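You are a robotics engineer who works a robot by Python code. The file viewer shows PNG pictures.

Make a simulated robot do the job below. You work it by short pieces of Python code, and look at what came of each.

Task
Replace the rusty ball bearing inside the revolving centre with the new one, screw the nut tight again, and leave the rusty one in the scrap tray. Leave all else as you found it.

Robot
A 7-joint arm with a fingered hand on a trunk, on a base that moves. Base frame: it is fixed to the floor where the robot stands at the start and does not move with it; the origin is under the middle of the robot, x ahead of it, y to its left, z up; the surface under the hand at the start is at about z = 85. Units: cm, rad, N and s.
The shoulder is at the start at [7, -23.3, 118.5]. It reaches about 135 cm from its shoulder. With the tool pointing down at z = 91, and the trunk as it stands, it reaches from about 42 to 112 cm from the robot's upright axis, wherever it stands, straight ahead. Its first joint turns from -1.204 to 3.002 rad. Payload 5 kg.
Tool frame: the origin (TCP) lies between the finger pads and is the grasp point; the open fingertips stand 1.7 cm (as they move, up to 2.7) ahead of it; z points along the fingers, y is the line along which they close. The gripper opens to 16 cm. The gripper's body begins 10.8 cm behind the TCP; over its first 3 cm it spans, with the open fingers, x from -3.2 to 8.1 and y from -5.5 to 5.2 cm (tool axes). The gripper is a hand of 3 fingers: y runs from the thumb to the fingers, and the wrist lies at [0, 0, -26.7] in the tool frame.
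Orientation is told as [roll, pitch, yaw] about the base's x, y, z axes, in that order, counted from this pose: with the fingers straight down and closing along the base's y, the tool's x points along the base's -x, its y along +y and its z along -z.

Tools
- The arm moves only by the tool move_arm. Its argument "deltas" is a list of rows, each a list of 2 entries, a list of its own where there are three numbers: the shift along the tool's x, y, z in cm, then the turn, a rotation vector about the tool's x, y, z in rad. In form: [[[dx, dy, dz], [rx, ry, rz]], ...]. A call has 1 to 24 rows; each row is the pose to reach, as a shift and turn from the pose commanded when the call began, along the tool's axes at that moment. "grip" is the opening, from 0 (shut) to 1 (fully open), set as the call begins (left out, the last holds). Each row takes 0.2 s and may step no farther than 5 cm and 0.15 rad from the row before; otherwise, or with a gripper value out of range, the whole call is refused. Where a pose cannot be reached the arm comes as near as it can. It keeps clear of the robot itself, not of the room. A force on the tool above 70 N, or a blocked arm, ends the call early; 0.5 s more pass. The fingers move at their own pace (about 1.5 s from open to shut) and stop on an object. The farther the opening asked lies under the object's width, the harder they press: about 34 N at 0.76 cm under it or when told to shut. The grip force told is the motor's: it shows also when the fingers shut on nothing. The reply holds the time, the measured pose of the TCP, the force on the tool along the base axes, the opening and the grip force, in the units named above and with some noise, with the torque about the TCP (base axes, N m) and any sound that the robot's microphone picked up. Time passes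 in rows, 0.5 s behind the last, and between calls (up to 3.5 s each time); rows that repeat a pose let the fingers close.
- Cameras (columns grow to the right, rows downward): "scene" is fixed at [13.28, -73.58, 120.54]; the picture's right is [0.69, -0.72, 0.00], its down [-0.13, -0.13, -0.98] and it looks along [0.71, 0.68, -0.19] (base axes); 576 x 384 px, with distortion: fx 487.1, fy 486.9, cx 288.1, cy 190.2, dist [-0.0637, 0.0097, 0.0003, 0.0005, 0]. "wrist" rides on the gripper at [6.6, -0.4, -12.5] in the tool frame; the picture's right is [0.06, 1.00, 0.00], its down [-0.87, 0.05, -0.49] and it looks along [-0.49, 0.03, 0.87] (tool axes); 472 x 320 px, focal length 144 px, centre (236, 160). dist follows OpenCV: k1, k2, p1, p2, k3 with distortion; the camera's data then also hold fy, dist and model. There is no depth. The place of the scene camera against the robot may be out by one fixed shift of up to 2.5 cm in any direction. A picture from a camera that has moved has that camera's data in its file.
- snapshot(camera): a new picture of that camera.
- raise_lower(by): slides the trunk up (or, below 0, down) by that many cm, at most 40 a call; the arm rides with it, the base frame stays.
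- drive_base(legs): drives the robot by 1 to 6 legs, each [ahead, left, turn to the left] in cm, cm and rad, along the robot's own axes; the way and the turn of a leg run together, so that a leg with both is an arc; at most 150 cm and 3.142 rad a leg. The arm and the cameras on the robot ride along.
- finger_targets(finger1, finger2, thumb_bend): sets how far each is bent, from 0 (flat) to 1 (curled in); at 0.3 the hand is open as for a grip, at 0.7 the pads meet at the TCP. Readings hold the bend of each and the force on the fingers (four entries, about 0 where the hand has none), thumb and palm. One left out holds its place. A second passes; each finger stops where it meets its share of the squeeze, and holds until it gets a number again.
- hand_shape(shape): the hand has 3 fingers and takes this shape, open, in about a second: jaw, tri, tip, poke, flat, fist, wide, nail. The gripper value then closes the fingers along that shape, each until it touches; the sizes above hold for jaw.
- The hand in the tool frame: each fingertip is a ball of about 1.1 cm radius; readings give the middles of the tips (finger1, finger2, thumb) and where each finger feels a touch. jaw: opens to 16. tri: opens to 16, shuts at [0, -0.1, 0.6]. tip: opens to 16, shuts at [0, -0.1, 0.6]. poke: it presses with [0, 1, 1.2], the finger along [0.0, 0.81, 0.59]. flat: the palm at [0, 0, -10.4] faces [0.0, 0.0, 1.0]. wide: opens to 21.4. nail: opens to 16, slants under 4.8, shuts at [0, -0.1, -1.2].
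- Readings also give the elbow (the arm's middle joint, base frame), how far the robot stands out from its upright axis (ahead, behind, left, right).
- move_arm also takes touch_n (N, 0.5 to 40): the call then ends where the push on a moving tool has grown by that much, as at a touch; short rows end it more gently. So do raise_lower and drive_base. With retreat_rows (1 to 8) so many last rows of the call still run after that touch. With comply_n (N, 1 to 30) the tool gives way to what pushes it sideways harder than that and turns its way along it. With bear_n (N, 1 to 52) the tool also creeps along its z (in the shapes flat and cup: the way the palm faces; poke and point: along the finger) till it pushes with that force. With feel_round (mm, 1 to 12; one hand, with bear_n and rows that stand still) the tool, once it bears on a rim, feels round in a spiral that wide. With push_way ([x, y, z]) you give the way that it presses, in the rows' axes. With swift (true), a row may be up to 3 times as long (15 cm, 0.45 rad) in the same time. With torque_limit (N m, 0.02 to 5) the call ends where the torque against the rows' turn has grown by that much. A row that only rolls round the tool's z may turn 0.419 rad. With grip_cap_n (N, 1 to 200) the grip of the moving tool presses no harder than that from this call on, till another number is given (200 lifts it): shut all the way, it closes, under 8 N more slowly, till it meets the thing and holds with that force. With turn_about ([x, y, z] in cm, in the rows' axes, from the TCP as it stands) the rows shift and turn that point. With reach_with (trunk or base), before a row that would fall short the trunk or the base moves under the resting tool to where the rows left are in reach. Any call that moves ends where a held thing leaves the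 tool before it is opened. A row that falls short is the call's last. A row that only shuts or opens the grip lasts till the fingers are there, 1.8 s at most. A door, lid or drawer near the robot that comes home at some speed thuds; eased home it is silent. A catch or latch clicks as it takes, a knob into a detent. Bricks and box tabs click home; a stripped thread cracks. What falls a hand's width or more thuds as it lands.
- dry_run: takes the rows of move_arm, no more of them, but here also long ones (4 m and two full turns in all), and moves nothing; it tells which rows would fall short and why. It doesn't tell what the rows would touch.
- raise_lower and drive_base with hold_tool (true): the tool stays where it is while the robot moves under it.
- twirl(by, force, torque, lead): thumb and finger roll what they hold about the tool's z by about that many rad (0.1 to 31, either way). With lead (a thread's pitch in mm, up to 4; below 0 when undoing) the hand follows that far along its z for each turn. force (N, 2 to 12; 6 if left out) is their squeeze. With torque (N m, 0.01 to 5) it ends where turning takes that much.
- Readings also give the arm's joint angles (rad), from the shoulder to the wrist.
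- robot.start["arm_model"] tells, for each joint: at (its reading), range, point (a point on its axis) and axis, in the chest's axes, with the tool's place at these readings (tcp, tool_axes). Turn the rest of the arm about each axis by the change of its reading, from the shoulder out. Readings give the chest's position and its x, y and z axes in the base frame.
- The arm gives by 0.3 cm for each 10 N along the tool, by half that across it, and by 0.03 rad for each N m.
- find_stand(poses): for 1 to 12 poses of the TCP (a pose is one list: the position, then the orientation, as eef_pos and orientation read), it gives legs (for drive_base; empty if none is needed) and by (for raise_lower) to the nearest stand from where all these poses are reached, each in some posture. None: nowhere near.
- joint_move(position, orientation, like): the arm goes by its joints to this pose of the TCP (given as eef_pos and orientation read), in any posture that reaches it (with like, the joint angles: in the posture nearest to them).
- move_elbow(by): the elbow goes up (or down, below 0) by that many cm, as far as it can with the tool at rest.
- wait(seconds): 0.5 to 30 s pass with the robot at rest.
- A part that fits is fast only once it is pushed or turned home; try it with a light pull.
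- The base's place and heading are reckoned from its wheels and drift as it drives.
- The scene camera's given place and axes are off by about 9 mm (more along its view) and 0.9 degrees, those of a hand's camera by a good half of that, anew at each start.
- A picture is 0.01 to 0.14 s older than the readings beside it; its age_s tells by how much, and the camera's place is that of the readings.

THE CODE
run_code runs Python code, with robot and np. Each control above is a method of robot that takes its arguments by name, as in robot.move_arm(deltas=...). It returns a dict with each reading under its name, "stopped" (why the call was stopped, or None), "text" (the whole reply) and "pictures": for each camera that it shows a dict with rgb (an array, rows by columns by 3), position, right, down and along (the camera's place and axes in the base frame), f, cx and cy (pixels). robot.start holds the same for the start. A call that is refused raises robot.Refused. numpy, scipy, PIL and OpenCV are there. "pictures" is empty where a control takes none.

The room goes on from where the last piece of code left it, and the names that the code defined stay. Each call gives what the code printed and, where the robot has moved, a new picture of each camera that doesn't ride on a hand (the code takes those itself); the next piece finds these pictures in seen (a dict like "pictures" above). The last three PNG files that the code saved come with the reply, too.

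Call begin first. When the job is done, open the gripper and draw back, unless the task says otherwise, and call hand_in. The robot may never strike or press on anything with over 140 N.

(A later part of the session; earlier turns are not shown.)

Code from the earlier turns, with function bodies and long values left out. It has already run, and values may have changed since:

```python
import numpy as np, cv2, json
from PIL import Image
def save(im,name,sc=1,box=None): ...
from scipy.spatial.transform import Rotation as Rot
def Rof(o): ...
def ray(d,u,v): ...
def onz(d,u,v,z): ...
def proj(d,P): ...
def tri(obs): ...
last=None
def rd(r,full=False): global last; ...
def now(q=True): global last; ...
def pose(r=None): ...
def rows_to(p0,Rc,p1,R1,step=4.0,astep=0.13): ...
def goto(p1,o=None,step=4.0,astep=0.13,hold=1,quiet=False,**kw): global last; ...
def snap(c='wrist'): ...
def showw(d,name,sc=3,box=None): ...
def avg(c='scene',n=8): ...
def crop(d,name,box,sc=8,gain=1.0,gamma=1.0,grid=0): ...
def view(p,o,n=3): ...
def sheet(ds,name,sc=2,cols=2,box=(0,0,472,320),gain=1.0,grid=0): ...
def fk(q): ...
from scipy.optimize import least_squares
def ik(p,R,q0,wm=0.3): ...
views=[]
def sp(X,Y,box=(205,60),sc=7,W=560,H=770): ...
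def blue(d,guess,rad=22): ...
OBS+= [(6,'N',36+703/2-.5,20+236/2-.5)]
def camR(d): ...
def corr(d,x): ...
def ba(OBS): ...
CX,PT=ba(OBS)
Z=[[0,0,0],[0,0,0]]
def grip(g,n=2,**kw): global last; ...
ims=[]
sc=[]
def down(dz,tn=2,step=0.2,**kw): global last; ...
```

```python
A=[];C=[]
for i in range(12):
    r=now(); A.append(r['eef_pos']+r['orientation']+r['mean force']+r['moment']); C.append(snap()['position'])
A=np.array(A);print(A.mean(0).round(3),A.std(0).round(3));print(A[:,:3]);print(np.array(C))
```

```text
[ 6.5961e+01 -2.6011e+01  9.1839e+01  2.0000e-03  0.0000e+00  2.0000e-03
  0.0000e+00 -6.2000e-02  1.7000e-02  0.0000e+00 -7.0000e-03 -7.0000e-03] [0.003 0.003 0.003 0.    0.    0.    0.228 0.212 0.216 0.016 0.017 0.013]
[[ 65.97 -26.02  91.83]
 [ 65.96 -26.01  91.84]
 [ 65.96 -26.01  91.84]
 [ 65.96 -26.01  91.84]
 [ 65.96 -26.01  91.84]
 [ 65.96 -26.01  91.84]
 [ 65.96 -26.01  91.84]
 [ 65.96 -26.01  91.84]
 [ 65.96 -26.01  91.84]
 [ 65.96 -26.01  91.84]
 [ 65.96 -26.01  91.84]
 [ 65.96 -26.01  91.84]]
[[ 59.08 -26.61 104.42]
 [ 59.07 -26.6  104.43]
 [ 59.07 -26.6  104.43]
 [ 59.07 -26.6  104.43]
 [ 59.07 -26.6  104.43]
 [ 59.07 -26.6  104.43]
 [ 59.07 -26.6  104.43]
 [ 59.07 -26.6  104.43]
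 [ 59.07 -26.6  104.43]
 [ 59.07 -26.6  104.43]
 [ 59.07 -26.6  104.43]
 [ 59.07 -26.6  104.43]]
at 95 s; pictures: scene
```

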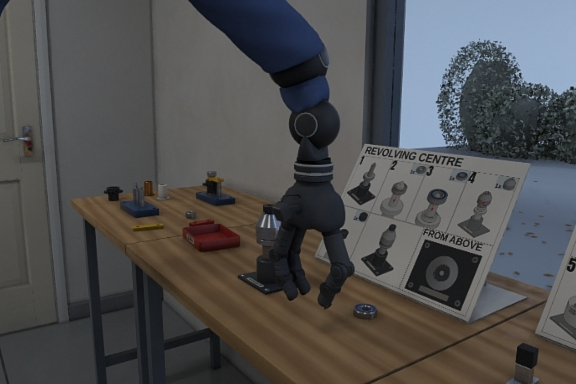

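```python
def fine(p,o,tol=0.06,n=4,**kw):
    for i in range(n):
        r=goto(p,o,hold=2,quiet=True,**kw)
        if r['stopped']: break
        r=now(); pp,RR=pose(r); R1=Rof(o) if np.ndim(o)==1 else o
        if np.linalg.norm(pp-p)<tol and np.linalg.norm(Rot.from_matrix(RR.T@R1).as_rotvec())<0.005: break
    return rd(r)
N=PT['N'].copy()
goto([66,-26,107],[0,0,0],quiet=True)
goto([N[0],N[1]-0.2,107],[0,0,0],quiet=True)
grip(0.27,1);now()
fine(np.array([N[0],N[1]-0.2,103.6]),[0,0,0])
def look(wbox=(186,100,306,220),sbox=(230,160,310,260),n=4,ssc=9,wsc=7):
    global LW,LS
    LW=corr(avg('wrist',n),CX); LS=avg('scene',n); LW['pose']=pose()
    a=crop(LW,None,wbox,wsc,1.6,grid=10); b=crop(LS,None,sbox,ssc,1.7,grid=10)
    H=max(a.shape[0],b.shape[0]); pad=lambda x:np.vstack([x,np.zeros((H-x.shape[0],x.shape[1],3),np.uint8)])
    Image.fromarray(np.hstack([pad(a),pad(b)])).save('a.png')
look()
print(proj(LW,N))
p,Rc=pose()
for t in last['fingertips']: print(t,proj(LW,p+Rc@t),proj(LS,p+Rc@t))
print(proj(LS,N),proj(LS,PT['G']))
```

```text
t 104.1 pos [76.09, -6.06, 103.57] ori [0.008, 0.002, 0.002] F [-0.3, -1.1, -0.3] M [0.01, 0.02, -0.01] w 4.27 gf 0.1 ff [0.1, 0.0, 0.0, 0.0, 0.0, 0.0] stop: None
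   | mean force: [-0.15, -0.24, -0.3]
[236.59610595 147.99305401]
[1.57, 3.2, 0.63] [268.4644812 141.2082482] [243.9621542  189.70145138]
[-1.47, 3.2, 0.67] [263.68169338 167.43033377] [255.48717774 187.88431587]
[0.02, -3.35, 0.49] [201.25098724 152.82025117] [273.23396665 192.62187533]
[260.46208475 198.40288319] [359.77383566 304.62234796]
at 104 s; pictures: scene, a.png
```

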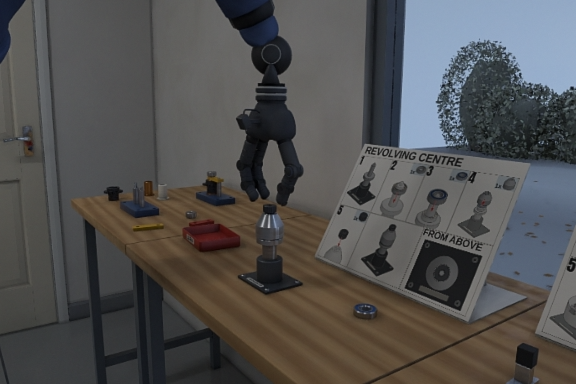

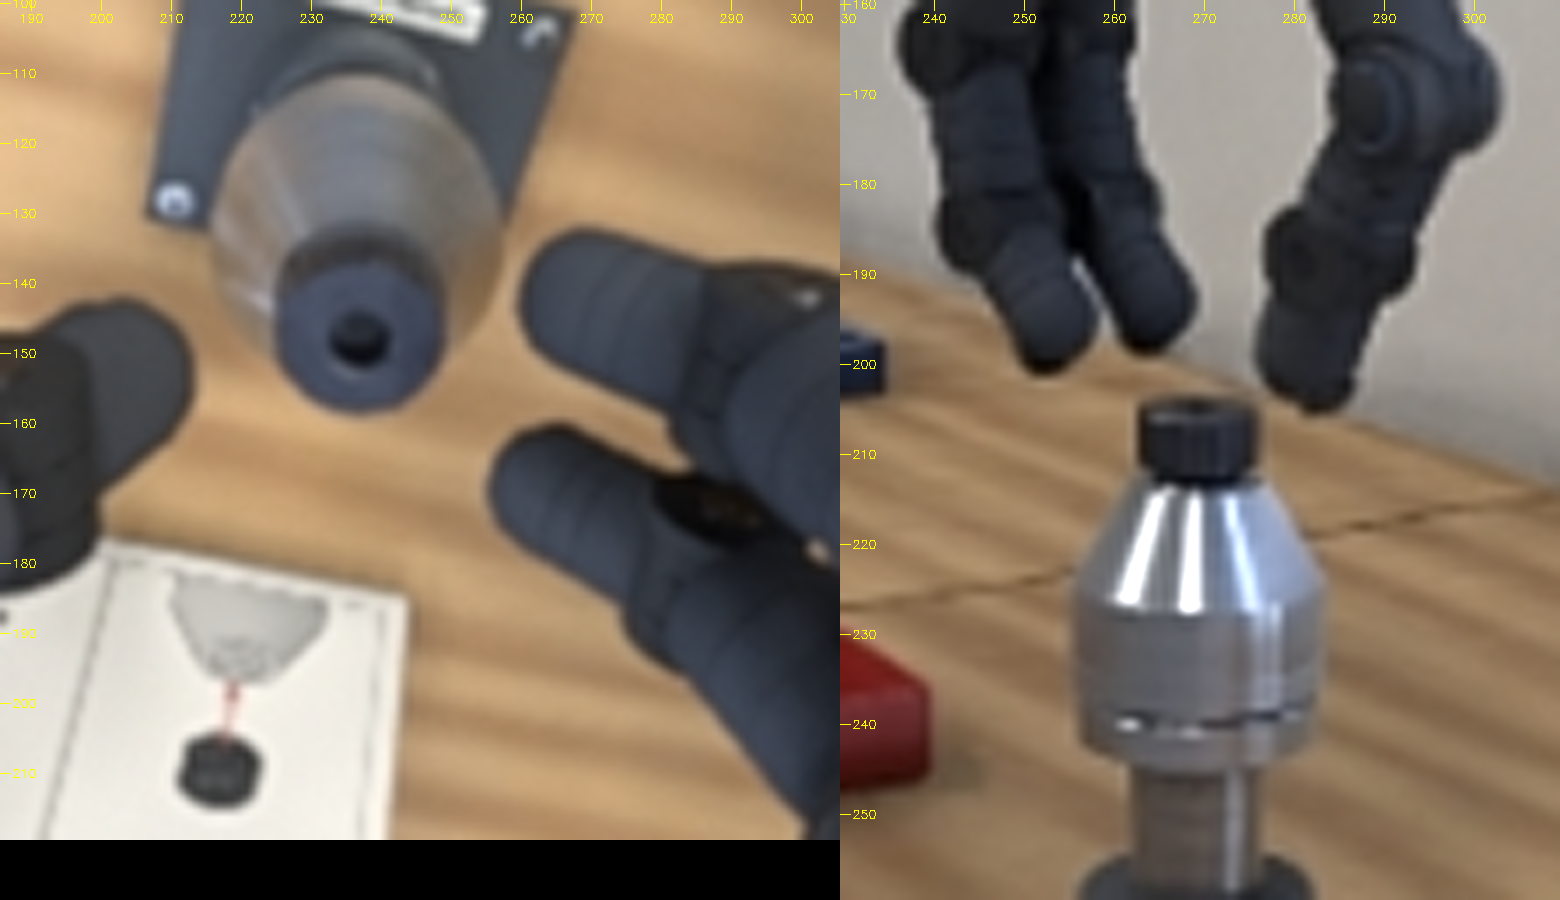

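```python
SREF=LS
r=fine(np.array([N[0],N[1]-0.2,101.25]),[0,0,0],step=0.5,touch_n=4)
r=rd(grip(0,1,grip_cap_n=6)); r=rd(robot.wait(seconds=1)); print(r['fingertips'])
look()
```

```text
t 110.2 pos [76.06, -5.94, 101.08] ori [0.004, -0.001, -0.001] F [-0.2, -0.5, 0.2] M [-0.01, 0.02, 0.02] w 4.27 gf 0.1 ff [0.0, 0.1, 0.1, 0.0, 0.0, 0.0] stop: None
   | mean force: [-0.12, 0.23, 0.11]
t 111.7 pos [76.07, -5.99, 101.04] ori [0.004, 0.001, -0.001] F [-0.8, -1.7, -0.7] M [0.01, -0.01, -0.01] w 1.93 gf 6.2 ff [2.3, 1.7, 0.1, 0.0, 5.6, 0.0] stop: None
   | mean force: [0.05, -0.46, 0.09]
   | touch: [[0.93, 1.14, 0.56], [-0.95, 1.3, 0.6], [0.2, -1.05, 0.54]]
   | joints allow a turn about the tool's z of: [2.269, -3.84]
t 112.7 pos [76.07, -5.98, 101.06] ori [0.004, -0.001, 0.001] F [-0.8, -2.4, 0.9] M [-0.02, -0.04, 0.0] w 1.85 gf 6.1 ff [2.1, 1.8, 0.0, 0.0, 6.3, 0.1] stop: None
   | mean force: [0.17, -2.06, -0.04]
   | touch: [[0.99, 1.27, 0.59], [-1.03, 1.22, 0.63], [0.15, -1.17, 0.52]]
[[1.48, 1.87, 0.62], [-1.51, 2.15, 0.56], [-0.02, -2.15, 0.52]]
at 113 s; pictures: scene, a.png
```

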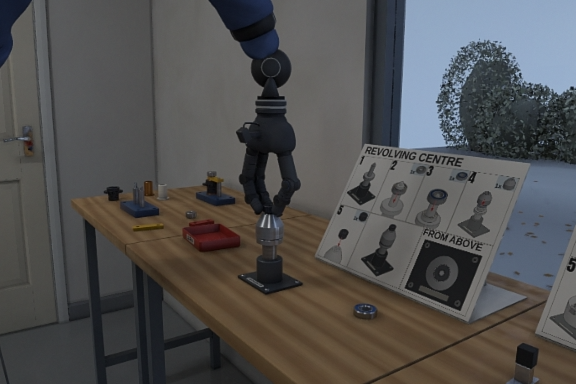

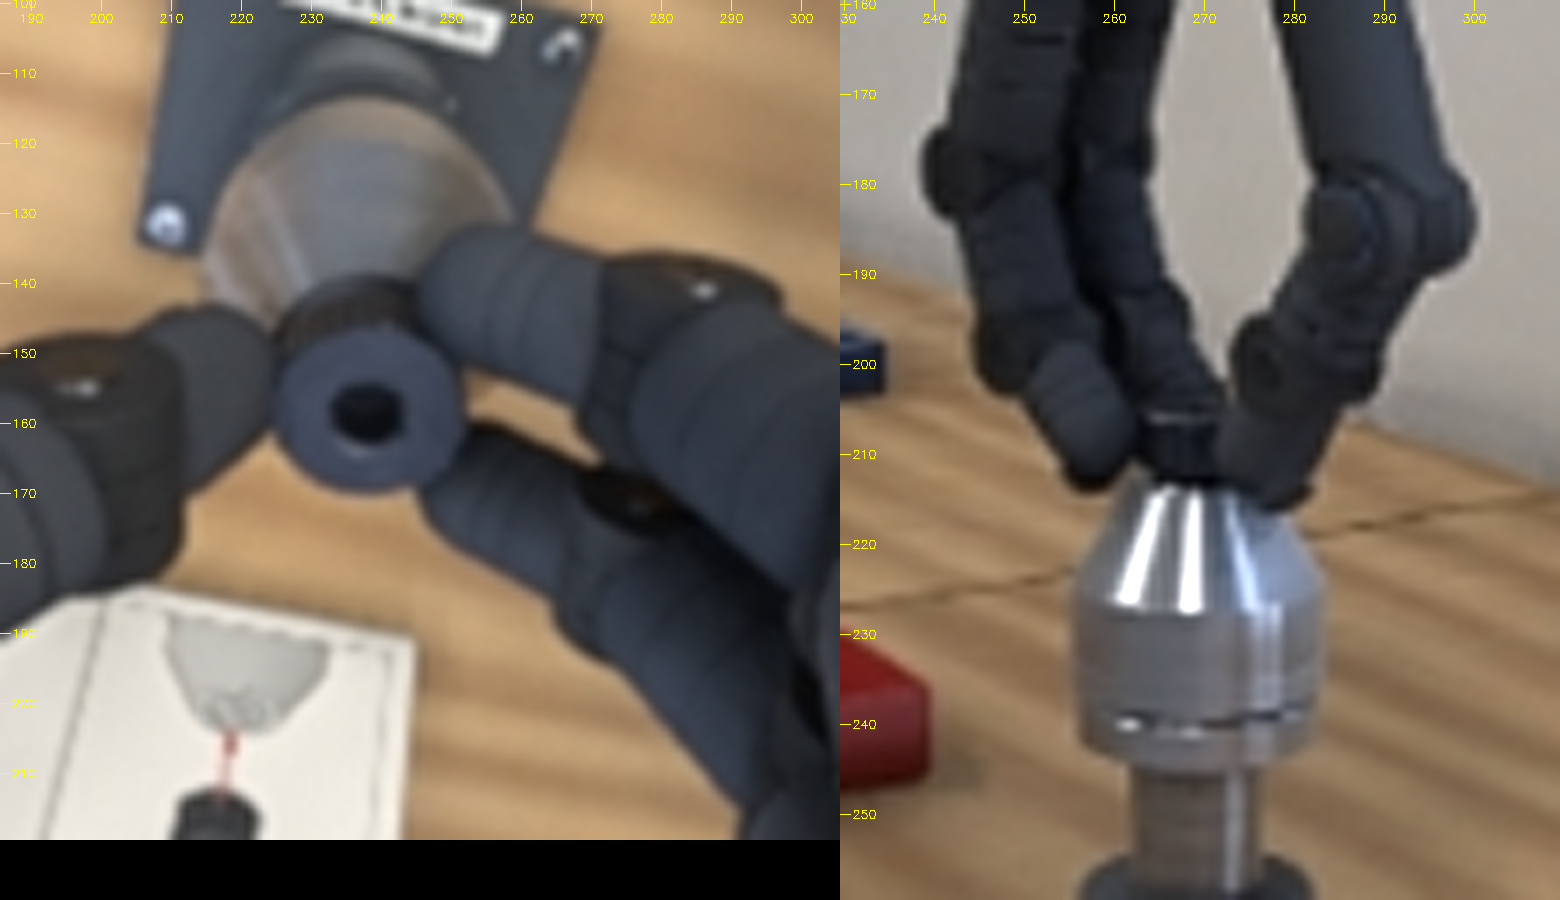

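```python
grip(0.2,1); now()
r=robot.move_arm(deltas=[[[0,-0.06,-0.22],[0,0,0]]]*3); rd(r)
r=rd(grip(0,1,grip_cap_n=25)); r=rd(robot.wait(seconds=1))
for i in range(8):
    r=robot.move_arm(deltas=[[[0,0,0],[0,0,-0.05]]]*2,turn_about=[0,0.24,0]); last=r
    print(r['eef_pos'],r['orientation'],r['mean force'],r['moment'],r['finger forces'],r['width'],r['stopped'],r.get('sound'))
    if abs(r['moment'][2])>0.9 or r['stopped']: break
look()
```

```text
t 115.0 pos [76.16, -6.09, 101.44] ori [0.004, -0.001, 0.001] F [-0.9, 0.0, 1.1] M [0.04, 0.02, -0.03] w 3.1 gf 0.0 ff [0.1, 0.0, 0.0, 0.1, 0.0, 0.1] stop: None
   | mean force: [0.25, -0.17, 0.0]
   | joints allow a turn about the tool's z of: [2.269, -3.84]
t 116.1 pos [76.16, -6.13, 101.4] ori [0.004, 0.001, -0.001] F [-0.1, -1.5, 0.4] M [0.0, 0.01, 0.0] w 1.74 gf 24.6 ff [8.3, 7.0, 0.0, 0.0, 15.9, 0.0] stop: None
   | mean force: [0.22, -0.24, -0.06]
   | touch: [[0.98, 1.14, 0.54], [-1.0, 1.42, 0.61], [0.15, -1.07, 0.48]]
   | joints allow a turn about the tool's z of: [2.269, -3.84]
t 117.1 pos [76.12, -6.03, 101.34] ori [0.004, -0.001, 0.001] F [0.3, -2.0, -0.4] M [0.02, 0.01, 0.0] w 1.8 gf 24.4 ff [11.8, 11.1, 0.1, 0.0, 23.4, 0.0] stop: None
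   | mean force: [0.33, -1.64, -0.05]
   | touch: [[0.95, 1.2, 0.56], [-0.94, 1.38, 0.6], [0.07, -1.09, 0.42]]
Traceback (most recent call last):
  File "code18", line 7, in <module>
    print(r['eef_pos'],r['orientation'],r['mean force'],r['moment'],r['finger forces'],r['width'],r['stopped'],r.get('sound'))
                                        ~^^^^^^^^^^^^^^
KeyError: 'mean force'
at 118 s; pictures: scene
```

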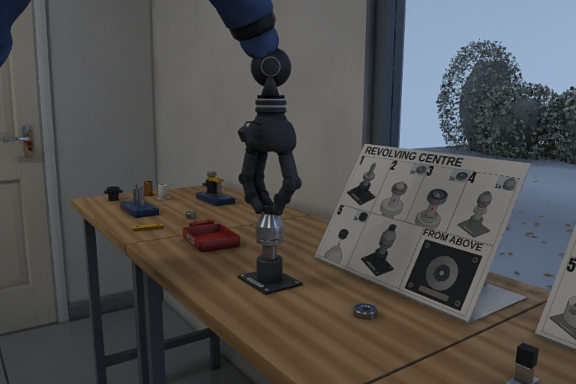

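```python
rd(last)
for i in range(8):
    r=robot.move_arm(deltas=[[[0,0,0],[0,0,-0.05]]]*3,turn_about=[0,0.24,0]); last=r
    print(r['eef_pos'],r['orientation'],r.get('mean force'),r['moment'],r['finger forces'],r['width'],r['stopped'],r.get('sound'))
    if abs(r['moment'][2])>0.9 or r['stopped']: break
look()
```

```text
t 117.7 pos [76.11, -6.03, 101.33] ori [0.003, -0.003, 0.053] F [1.1, -2.0, -1.0] M [-0.01, 0.02, -0.07] w 1.8 gf 24.9 ff [10.2, 13.1, 0.1, 0.1, 23.3, 0.0] stop: None
   | touch: [[0.93, 1.29, 0.68], [-0.97, 1.28, 0.51], [0.03, -1.05, 0.37]]
   | joints allow a turn about the tool's z of: [2.269, -3.84]
[76.12, -6.05, 101.32] [0.005, -0.003, 0.099] [-1.32, -1.36, 0.24] [0.04, 0.03, -0.13] [10.5, 15.5, 0.1, 0.0, 23.4, 0.0] 1.78 None None
[76.13, -6.05, 101.32] [-0.002, -0.008, 0.144] [-1.98, -2.78, 0.32] [0.02, 0.03, -0.19] [10.6, 15.5, 0.0, 0.1, 23.7, 0.1] 1.76 None None
[76.16, -6.07, 101.32] [0.003, -0.007, 0.194] [-1.61, -1.77, -0.63] [0.02, 0.0, -0.27] [11.2, 17.4, 0.0, 0.0, 25.0, 0.0] 1.74 None None
[76.17, -6.08, 101.33] [0.001, -0.01, 0.25] [0.38, -1.54, -0.47] [0.06, -0.02, -0.29] [10.7, 18.8, 0.1, 0.0, 24.4, 0.0] 1.74 None None
[76.13, -6.04, 101.27] [0.003, -0.006, 0.291] [0.46, -2.69, 0.18] [-0.02, 0.0, -0.29] [10.6, 18.0, 0.1, 0.1, 25.5, 0.1] 1.74 None None
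[76.15, -6.03, 101.27] [0.004, -0.006, 0.341] [0.37, -3.82, -0.01] [0.0, 0.0, -0.27] [10.7, 17.8, 0.0, 0.0, 25.8, 0.0] 1.74 None None
[76.16, -6.04, 101.27] [0.005, -0.006, 0.394] [1.9, -2.5, 0.22] [0.01, -0.02, -0.23] [10.6, 18.4, 0.0, 0.0, 25.1, 0.0] 1.73 None None
[76.18, -6.03, 101.28] [0.004, -0.004, 0.448] [0.84, -2.7, -0.27] [-0.02, -0.01, -0.19] [11.5, 18.0, 0.0, 0.1, 25.0, 0.0] 1.73 None None
at 123 s; pictures: scene, a.png
```

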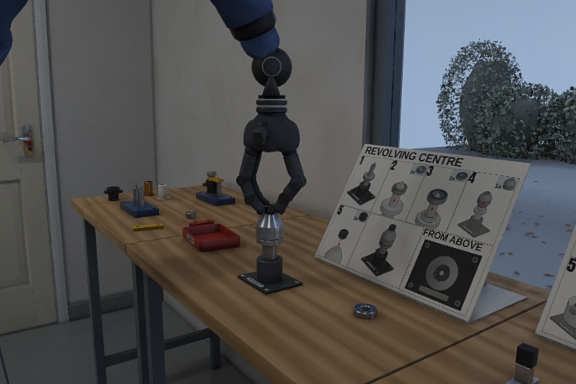

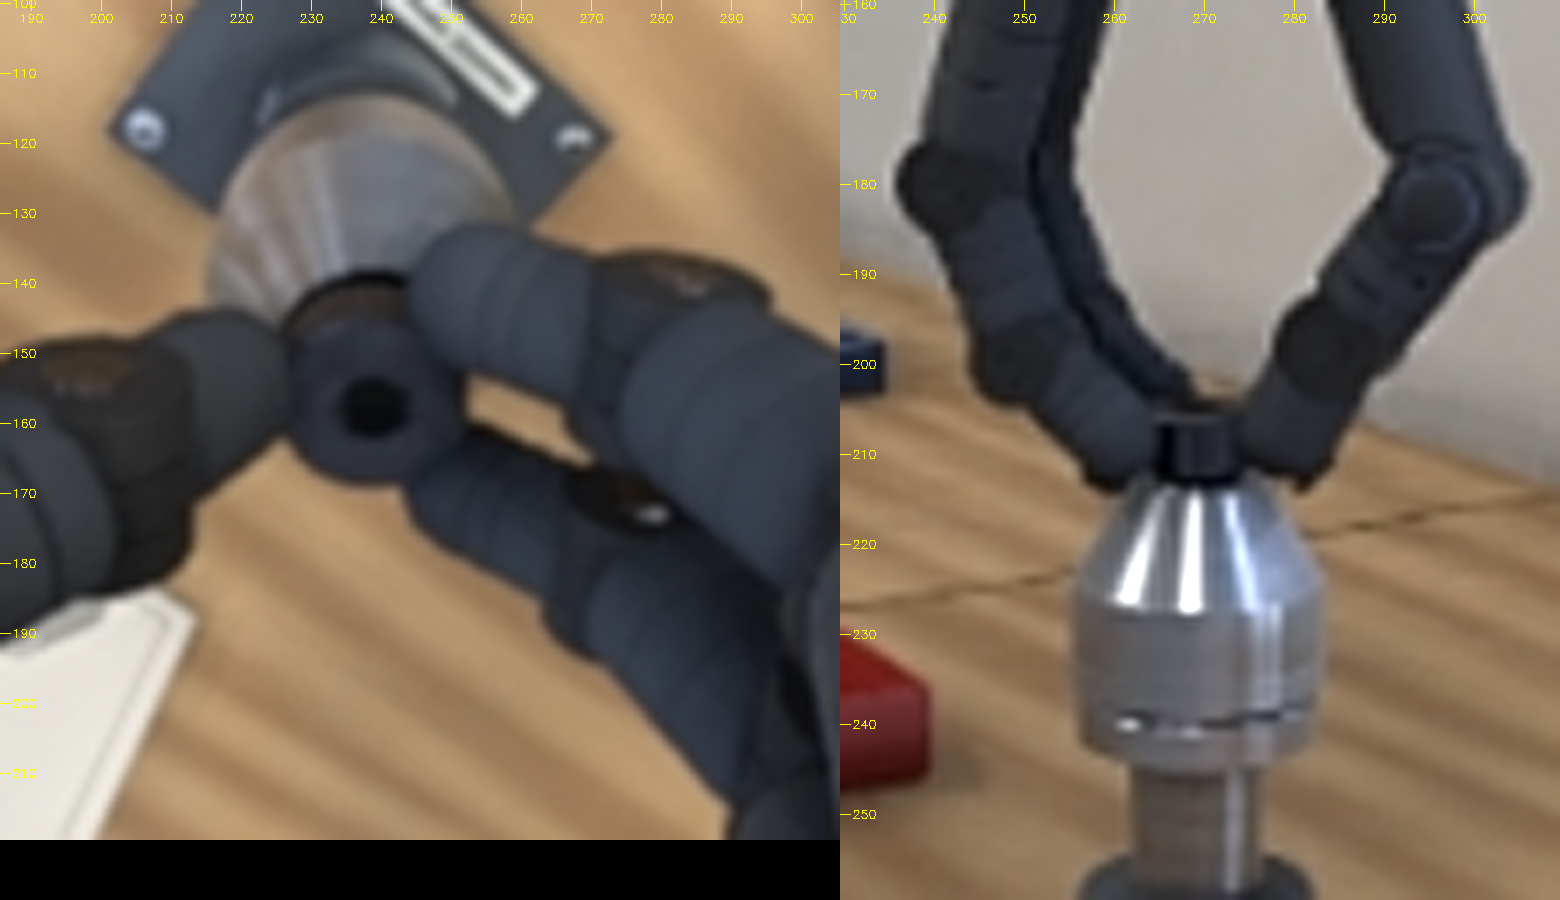

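```python
for i in range(8):
    r=robot.move_arm(deltas=[[[0,0,0],[0,0,-0.12]]]*3,turn_about=[0,0.24,0]); last=r
    print(r['eef_pos'],r['orientation'],r.get('mean force'),r['moment'],r['finger forces'],r['width'],r['stopped'],r.get('sound'))
    if abs(r['moment'][2])>0.9 or r['stopped']: break
rd(r)
look()
```

```text
[76.23, -6.04, 101.37] [-0.002, -0.007, 0.571] [0.37, -3.57, -0.18] [0.01, 0.02, -0.08] [12.9, 17.1, 0.0, 0.1, 25.1, 0.1] 1.73 None None
[76.27, -6.02, 101.37] [0.001, -0.007, 0.69] [0.29, -4.73, -0.38] [-0.01, 0.01, -0.02] [14.0, 16.1, 0.0, 0.1, 24.7, 0.0] 1.73 None None
[76.39, -6.14, 101.3] [0.0, -0.004, 0.815] [-0.7, -3.64, 0.58] [0.04, 0.03, -0.06] [13.7, 16.8, 0.0, 0.0, 24.1, 0.2] 1.73 None None
[76.42, -6.11, 101.3] [0.003, -0.005, 0.93] [1.67, -4.51, -0.15] [-0.02, 0.0, 0.03] [13.9, 15.4, 0.1, 0.1, 25.4, 0.0] 1.72 None None
[76.37, -6.0, 101.28] [-0.004, -0.004, 1.052] [1.7, -2.93, 0.1] [0.03, 0.03, -0.01] [13.5, 16.6, 0.0, 0.1, 24.3, 0.0] 1.72 None None
[76.39, -5.97, 101.29] [0.001, -0.006, 1.174] [1.87, -2.18, 0.37] [-0.02, 0.01, -0.03] [14.4, 16.0, 0.1, 0.0, 24.5, 0.1] 1.69 None None
[76.49, -5.91, 101.36] [-0.001, -0.004, 1.291] [3.47, -4.02, 0.04] [-0.02, 0.02, -0.06] [13.8, 15.1, 0.0, 0.0, 25.4, 0.0] 1.69 None None
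[76.51, -5.88, 101.37] [-0.003, -0.004, 1.413] [4.54, -2.6, 0.03] [0.0, -0.01, -0.02] [13.5, 15.0, 0.0, 0.0, 25.7, 0.1] 1.69 None None
t 128.8 pos [76.51, -5.88, 101.37] ori [-0.003, -0.004, 1.413] F [4.5, -1.9, 0.5] M [0.0, -0.01, -0.02] w 1.69 gf 24.9 ff [13.5, 15.0, 0.0, 0.0, 25.7, 0.1] stop: None
   | mean force: [4.54, -2.6, 0.03]
   | touch: [[0.93, 1.16, 0.61], [-1.08, 1.34, 0.57], [-0.09, -1.12, 0.38]]
   | joints allow a turn about the tool's z of: [3.665, -2.443]
at 129 s; pictures: scene, a.png
```

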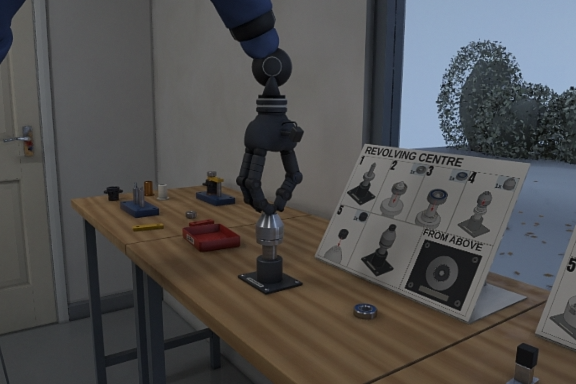

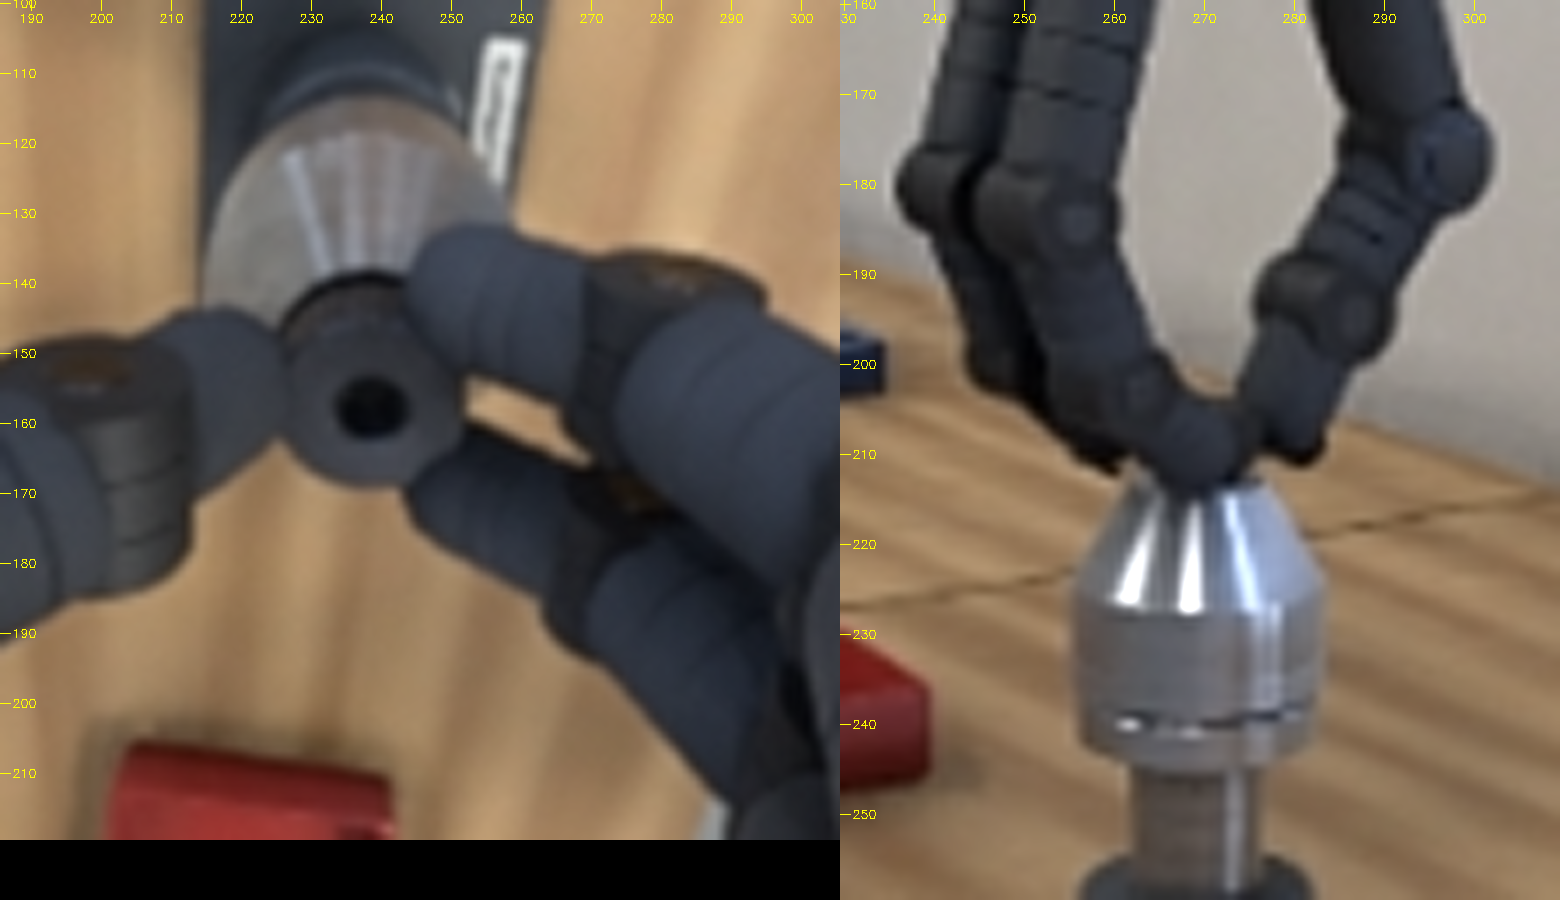

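```python
grip(0.22,1); now()
fine(np.array([76.12,-6.07,101.3]),[0,0,0],astep=0.15)
r=rd(robot.twirl(by=-6.28,force=6,lead=-1.5))
look()
```

```text
t 137.9 pos [76.08, -6.02, 101.38] ori [-0.001, 0.001, 0.001] F [0.6, -0.4, 0.2] M [0.02, 0.05, -0.03] w 3.62 gf 0.0 ff [0.0, 0.0, 0.0, 0.1, 0.0, 0.0] stop: None
   | mean force: [-0.17, 0.18, 0.3]
t 161.8 pos [76.26, -5.61, 101.48] ori [-0.001, -0.004, 3.139] F [-0.1, 0.6, 0.4] M [-0.04, 0.0, -0.03] w 2.66 gf 0.2 ff [0.0, 0.0, 0.0, 0.0, 0.0, 0.1] stop: None
   | mean force: [-0.18, -0.11, 0.29]
   | fingers rolled: -6.283
   | strokes: 3
at 162 s; pictures: scene, a.png
```

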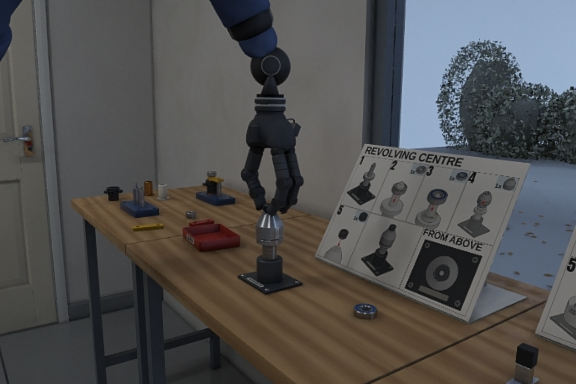

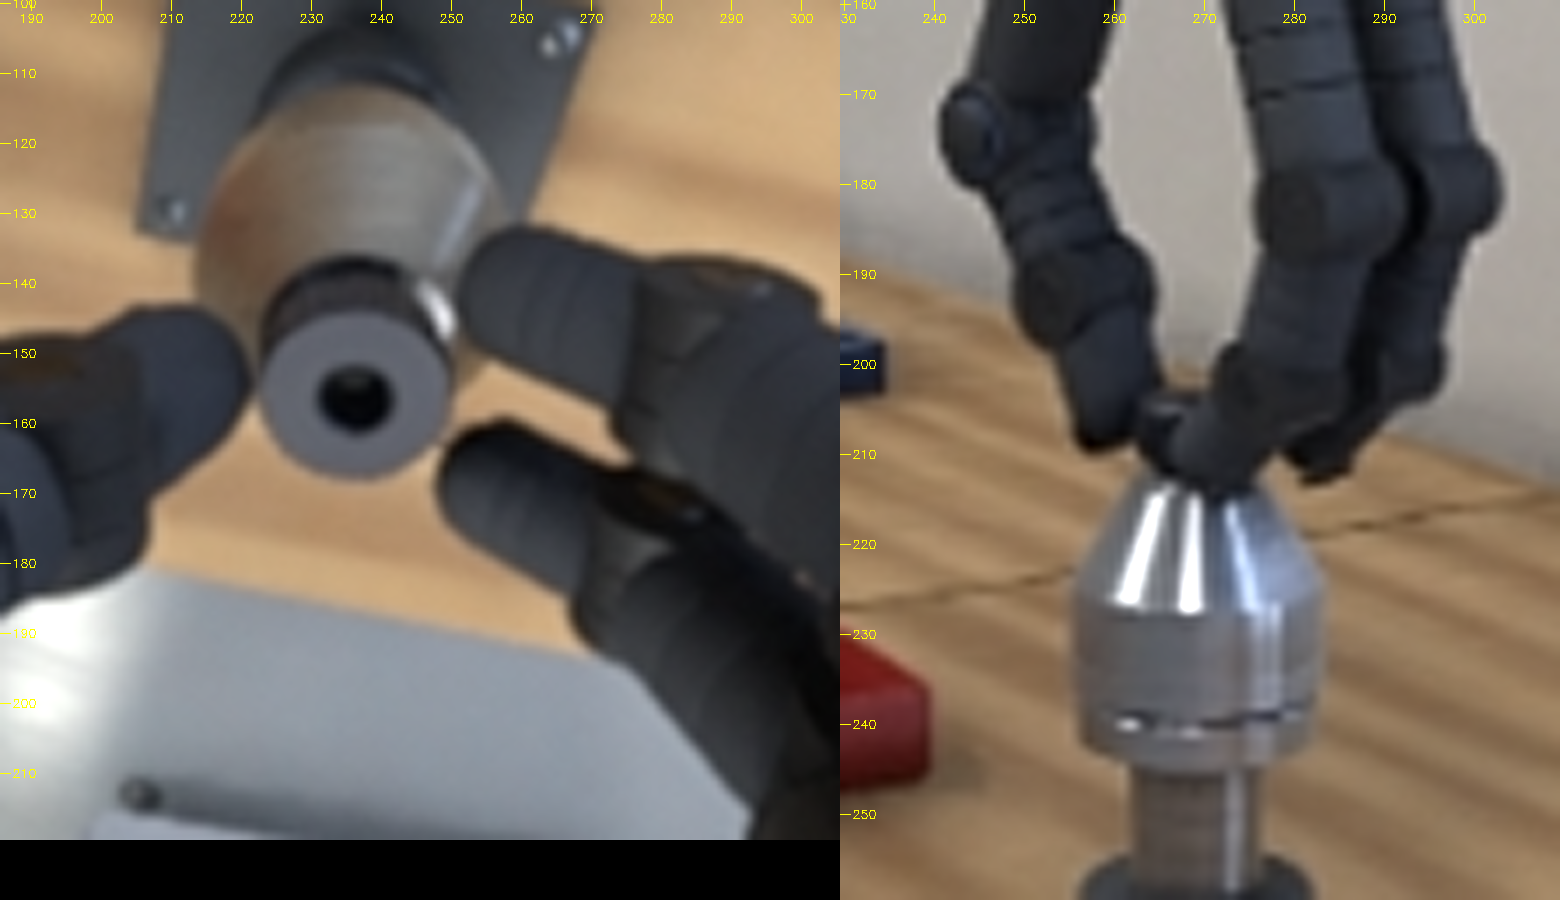

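```python
def nutc(d,guess,rad=7):
    a=np.asarray(d['rgb'],float).mean(2); yy,xx=np.mgrid[:a.shape[0],:a.shape[1]]
    c=np.array(guess,float)
    for i in range(4):
        m=((xx-c[0])**2+(yy-c[1])**2<rad**2); hi=np.percentile(a[m],75); lo=a[m].min()
        w=np.clip((0.75*hi+0.25*lo-a)/(0.4*(hi-lo)),0,1)*m; c=np.array([(w*xx).sum(),(w*yy).sum()])/w.sum()
    return c
c=nutc(LW,(236,156),8);print(c,onz(LW,*c,101.5))
r=rd(robot.twirl(by=-6.28,force=6,lead=-1.5))
look()
```

```text
[236.38081331 156.63273094] [ 75.96644105  -5.74862271 101.5       ]
t 193.6 pos [76.14, -5.75, 101.64] ori [0.0, -0.012, 3.133] F [-0.2, 1.6, -0.2] M [0.0, 0.01, -0.01] w 2.09 gf 0.0 ff [0.0, 0.2, 0.1, 0.0, 2.9, 0.0] stop: None
   | mean force: [-0.16, 0.33, 0.24]
   | touch: [-, -, [-0.03, -1.4, 0.41]]
   | fingers rolled: -6.283
   | strokes: 3
at 194 s; pictures: scene, a.png
```

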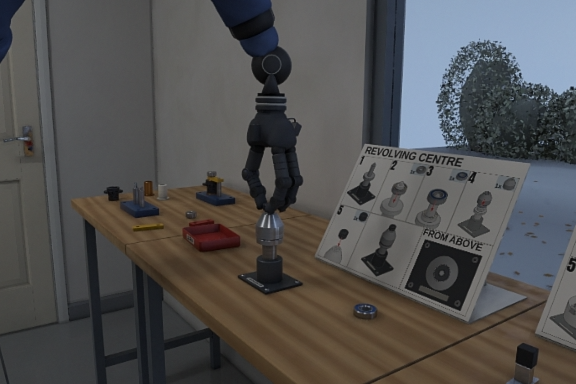

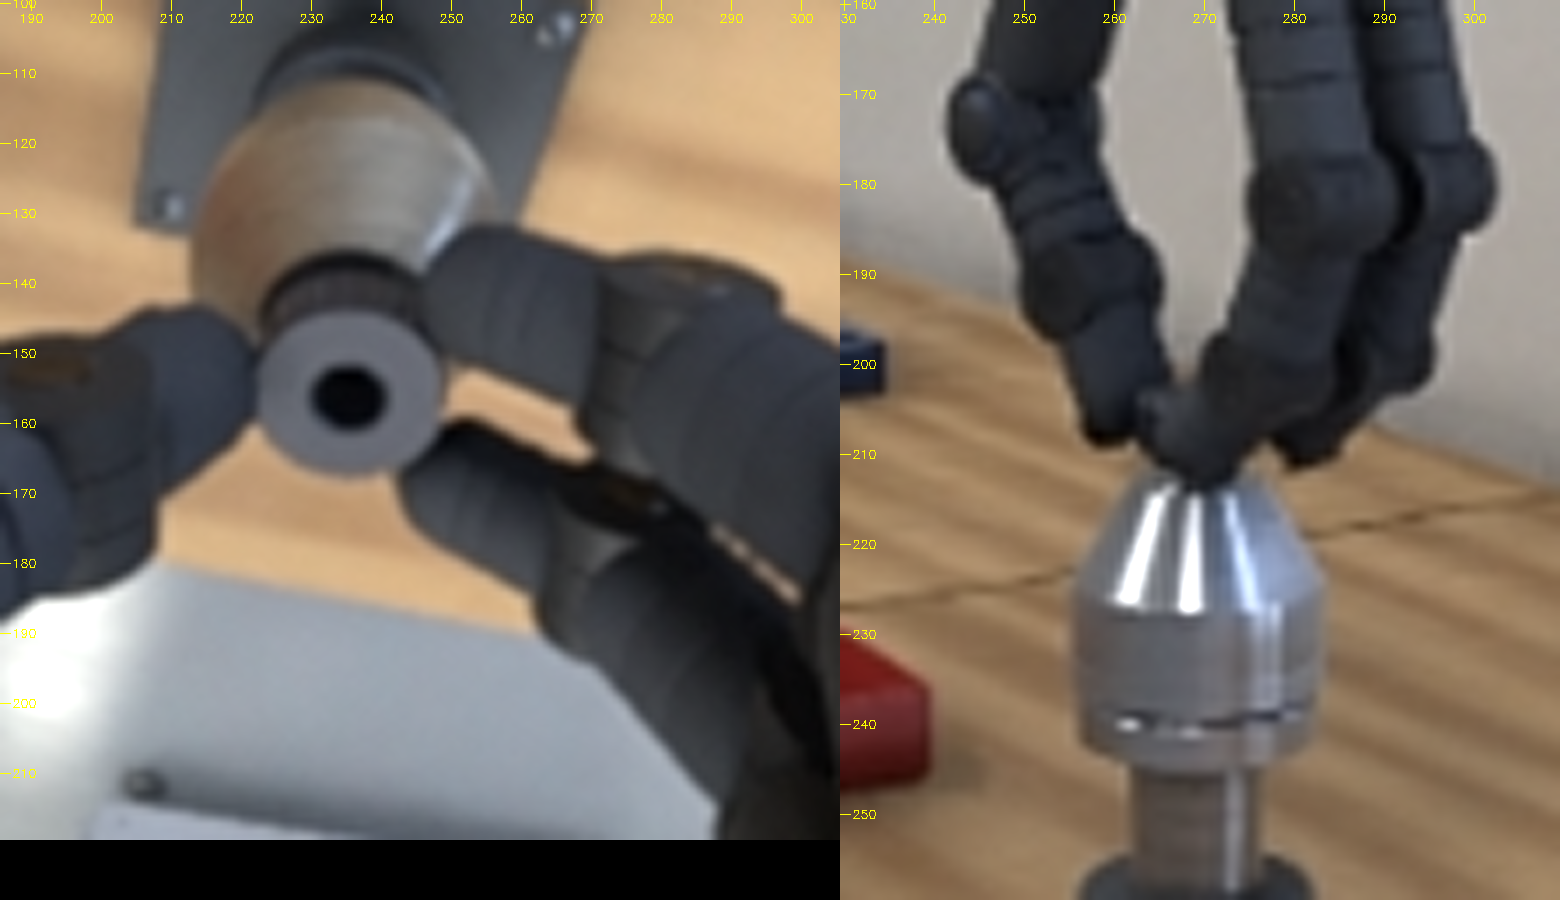

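```python
grip(0.2,1); now()
r=rd(robot.move_arm(deltas=[[[0,-0.22,0],[0,0,0]]]*3))
r=rd(robot.twirl(by=-12.56,force=6,lead=-1.5))
look()
```

```text
t 196.7 pos [75.99, -5.53, 101.83] ori [0.0, -0.012, 3.133] F [0.0, 0.2, -0.1] M [0.01, 0.01, -0.01] w 3.11 gf 0.1 ff [0.0, 0.0, 0.1, 0.0, 0.1, 0.0] stop: None
   | mean force: [0.02, 0.16, -0.2]
   | joints allow a turn about the tool's z of: [5.411, -0.698]
t 252.5 pos [76.21, -5.7, 102.44] ori [0.0, -0.006, 3.123] F [-0.3, 0.2, -0.8] M [0.01, -0.02, -0.01] w 1.81 gf 4.0 ff [3.0, 2.8, 0.1, 0.0, 4.1, 0.0] stop: it has come off its thread and is still held
   | touch: [[0.94, 1.15, 0.55], [-0.91, 0.95, 0.63], [-0.06, -1.38, 0.46]]
   | fingers rolled: -12.566
   | strokes: 5
   | stopped: it has come off its thread and is still held
at 253 s; pictures: scene, a.png
```

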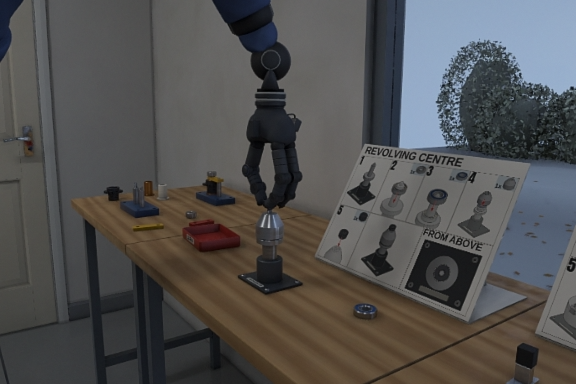

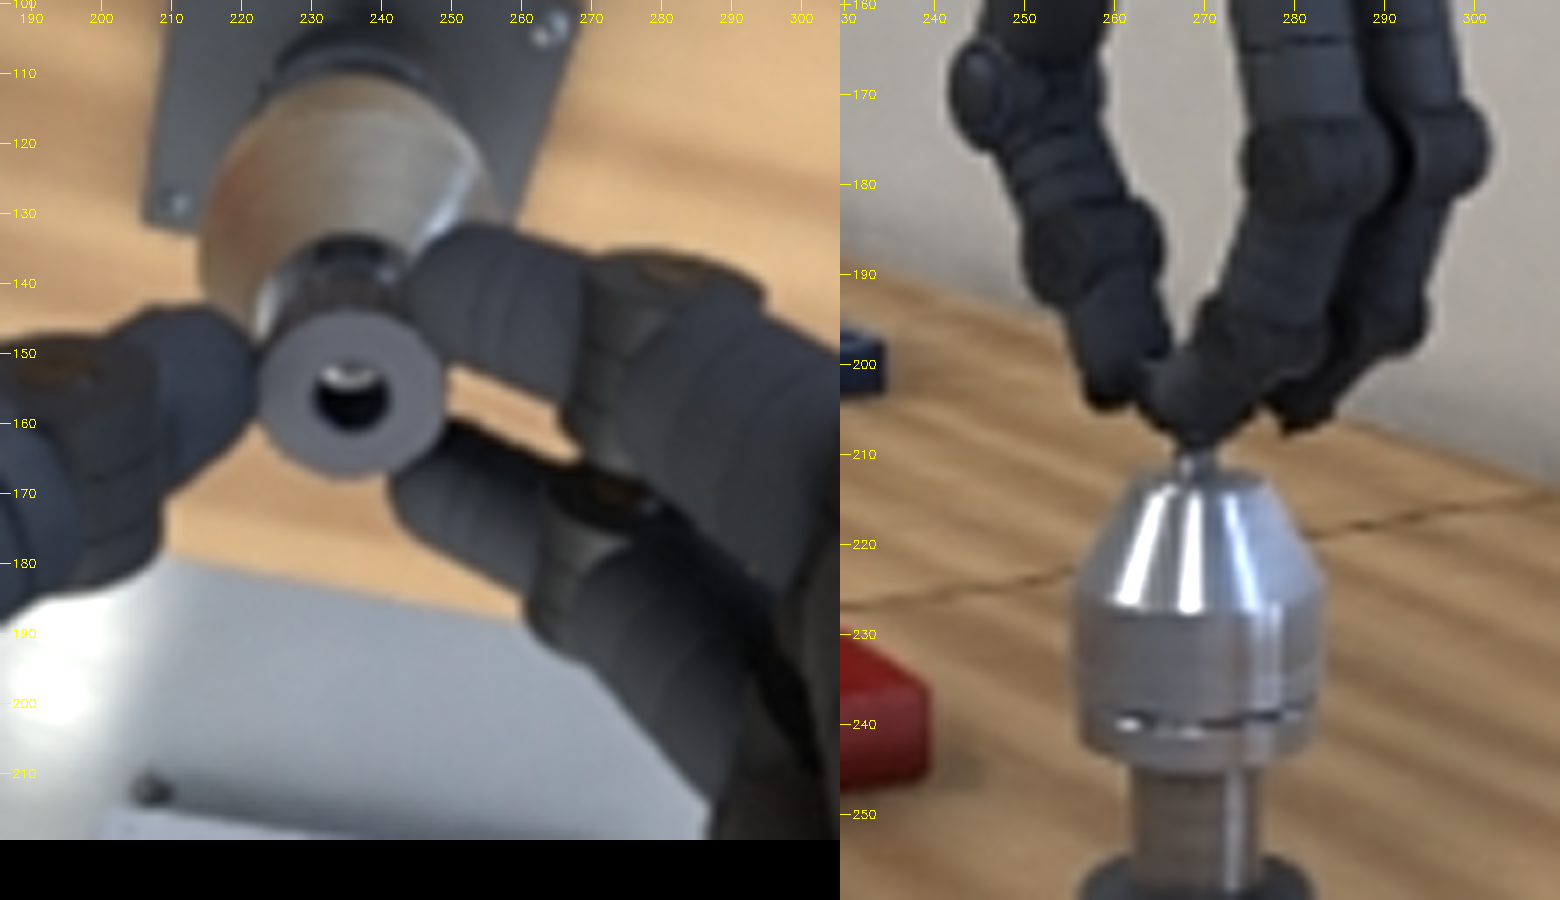

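```python
W_nutoff=LW
r=rd(grip(0,1,grip_cap_n=10))
r=rd(robot.move_arm(deltas=[[[0,0,-0.4*i],[0,0,0]] for i in range(1,11)],touch_n=6))
now()
p,Rc=pose()
goto(p,[0,0,1.6],astep=0.15,quiet=True); goto(p,[0,0,0],astep=0.15)
look()
```

```text
t 253.1 pos [76.21, -5.7, 102.43] ori [0.0, -0.006, 3.123] F [0.1, 0.4, -1.4] M [-0.03, 0.01, 0.02] w 1.73 gf 7.0 ff [3.9, 3.7, 0.0, 0.0, 6.0, 0.0] stop: None
   | mean force: [0.28, -0.05, -0.57]
   | touch: [[0.84, 1.11, 0.57], [-1.07, 0.98, 0.6], [-0.13, -1.39, 0.47]]
   | joints allow a turn about the tool's z of: [5.411, -0.698]
t 255.6 pos [76.23, -5.78, 106.51] ori [0.0, -0.006, 3.123] F [-1.0, -0.7, -0.1] M [0.0, 0.03, 0.0] w 1.82 gf 10.1 ff [5.6, 5.4, 0.0, 0.0, 9.4, 0.0] stop: None
   | touch: [[0.84, 1.11, 0.61], [-0.99, 1.04, 0.62], [-0.06, -1.26, 0.48]]
   | joints allow a turn about the tool's z of: [5.411, -0.698]
t 261.4 pos [76.34, -5.87, 106.59] ori [-0.004, -0.006, 0.002] F [0.2, -0.5, -1.2] M [0.0, -0.02, 0.01] w 1.82 gf 9.4 ff [5.7, 5.5, 0.1, 0.0, 9.3, 0.1] stop: None
   | touch: [[0.9, 1.11, 0.54], [-1.04, 0.92, 0.6], [-0.08, -1.27, 0.48]]
   | joints allow a turn about the tool's z of: [2.269, -3.84]
at 261 s; pictures: scene, a.png
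```

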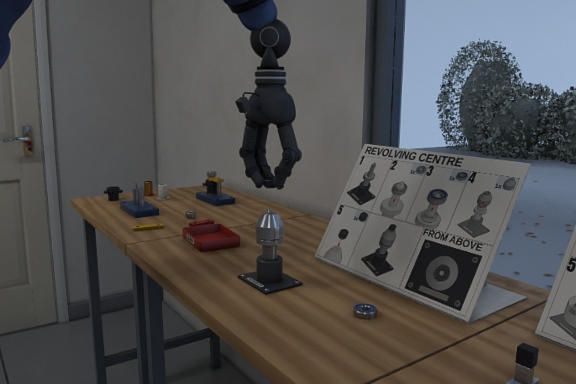

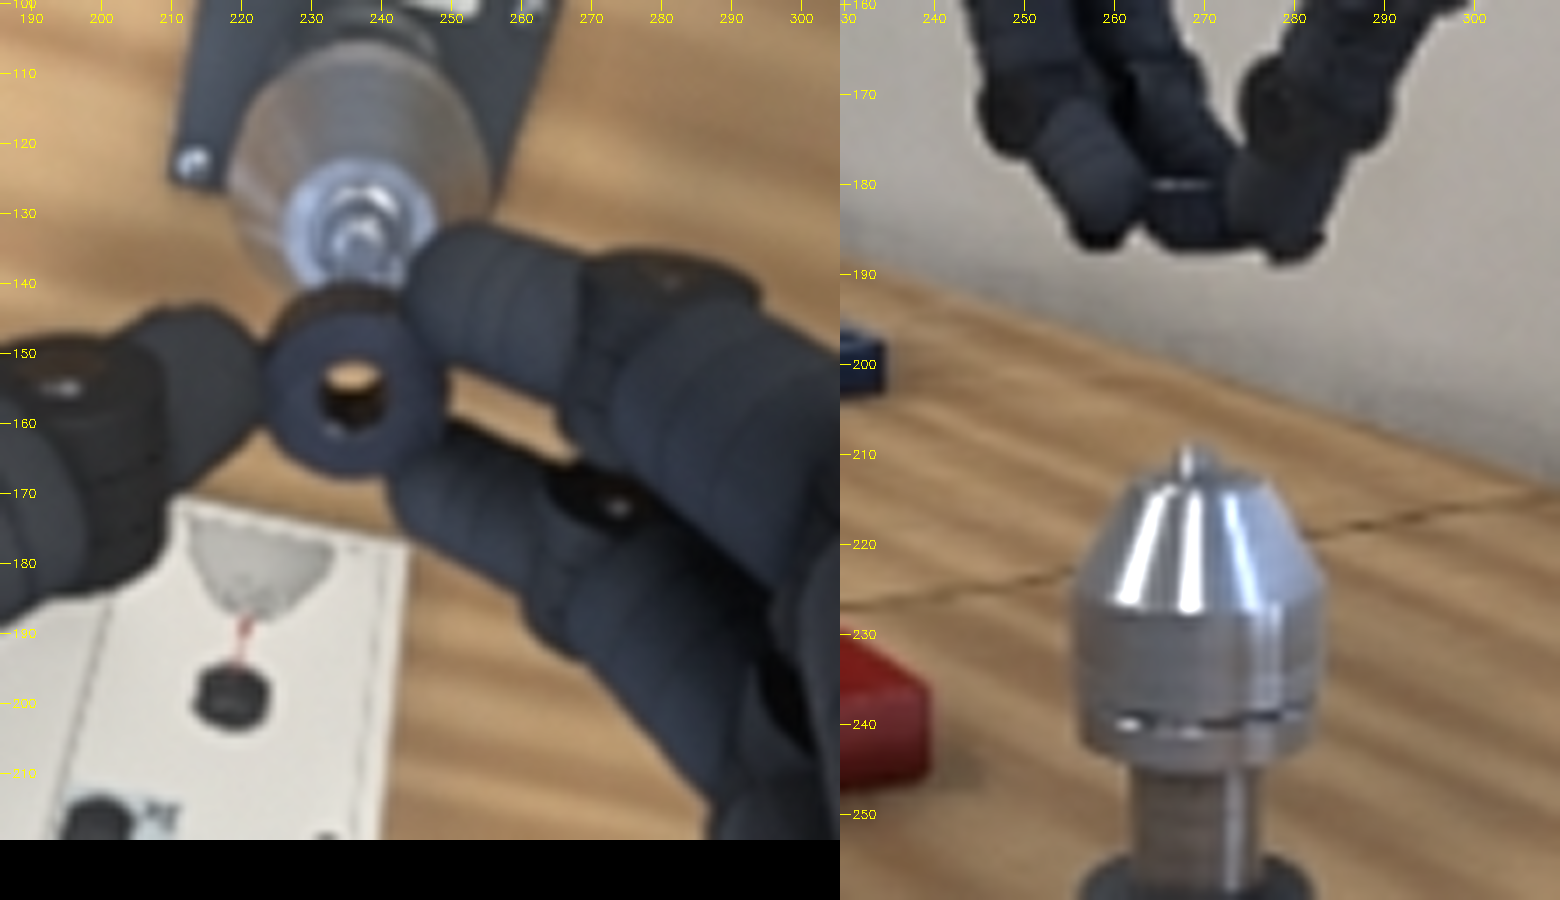

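```python
goto([66,-22,106.5],[0,0,0],quiet=True)
goto([66,-35,96],[0,0,0],quiet=True)
goto([66,-35,88],[0,0,0],step=2,hold=2)
r=rd(down(1.8,2,0.1))
print(r['fingertips'])
look(sbox=(330,290,430,384),ssc=8)
```

```text
t 266.5 pos [66.08, -34.98, 87.84] ori [0.003, -0.003, -0.003] F [0.6, 0.1, -0.9] M [0.01, -0.04, -0.02] w 1.83 gf 9.8 ff [5.4, 5.8, 0.0, 0.1, 8.8, 0.0] stop: None
   | mean force: [0.35, 0.17, -0.81]
   | touch: [[0.85, 1.15, 0.58], [-1.0, 0.97, 0.66], [-0.17, -1.38, 0.47]]
   | joints allow a turn about the tool's z of: [2.967, -3.665]
t 269.6 pos [66.11, -34.93, 86.88] ori [0.003, -0.003, -0.003] F [0.0, 0.7, -0.6] M [-0.01, 0.0, 0.0] w 1.83 gf 9.9 ff [5.5, 5.8, 0.0, 0.0, 9.5, 0.0] stop: stopped in row 13: the force on the tool changed by as much as was asked; the commanded pose now lies on the row's line, as far along as the tool got
   | touch: [[0.92, 1.12, 0.59], [-0.95, 0.98, 0.59], [-0.12, -1.44, 0.46]]
   | joints allow a turn about the tool's z of: [2.967, -3.665]
   | stopped in row 13: the force on the tool changed by as much as was asked; the commanded pose now lies on the row's line, as far along as the tool got
[[1.47, 1.57, 0.58], [-1.53, 1.61, 0.62], [0.03, -2.27, 0.39]]
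at 270 s; pictures: scene, a.png
```

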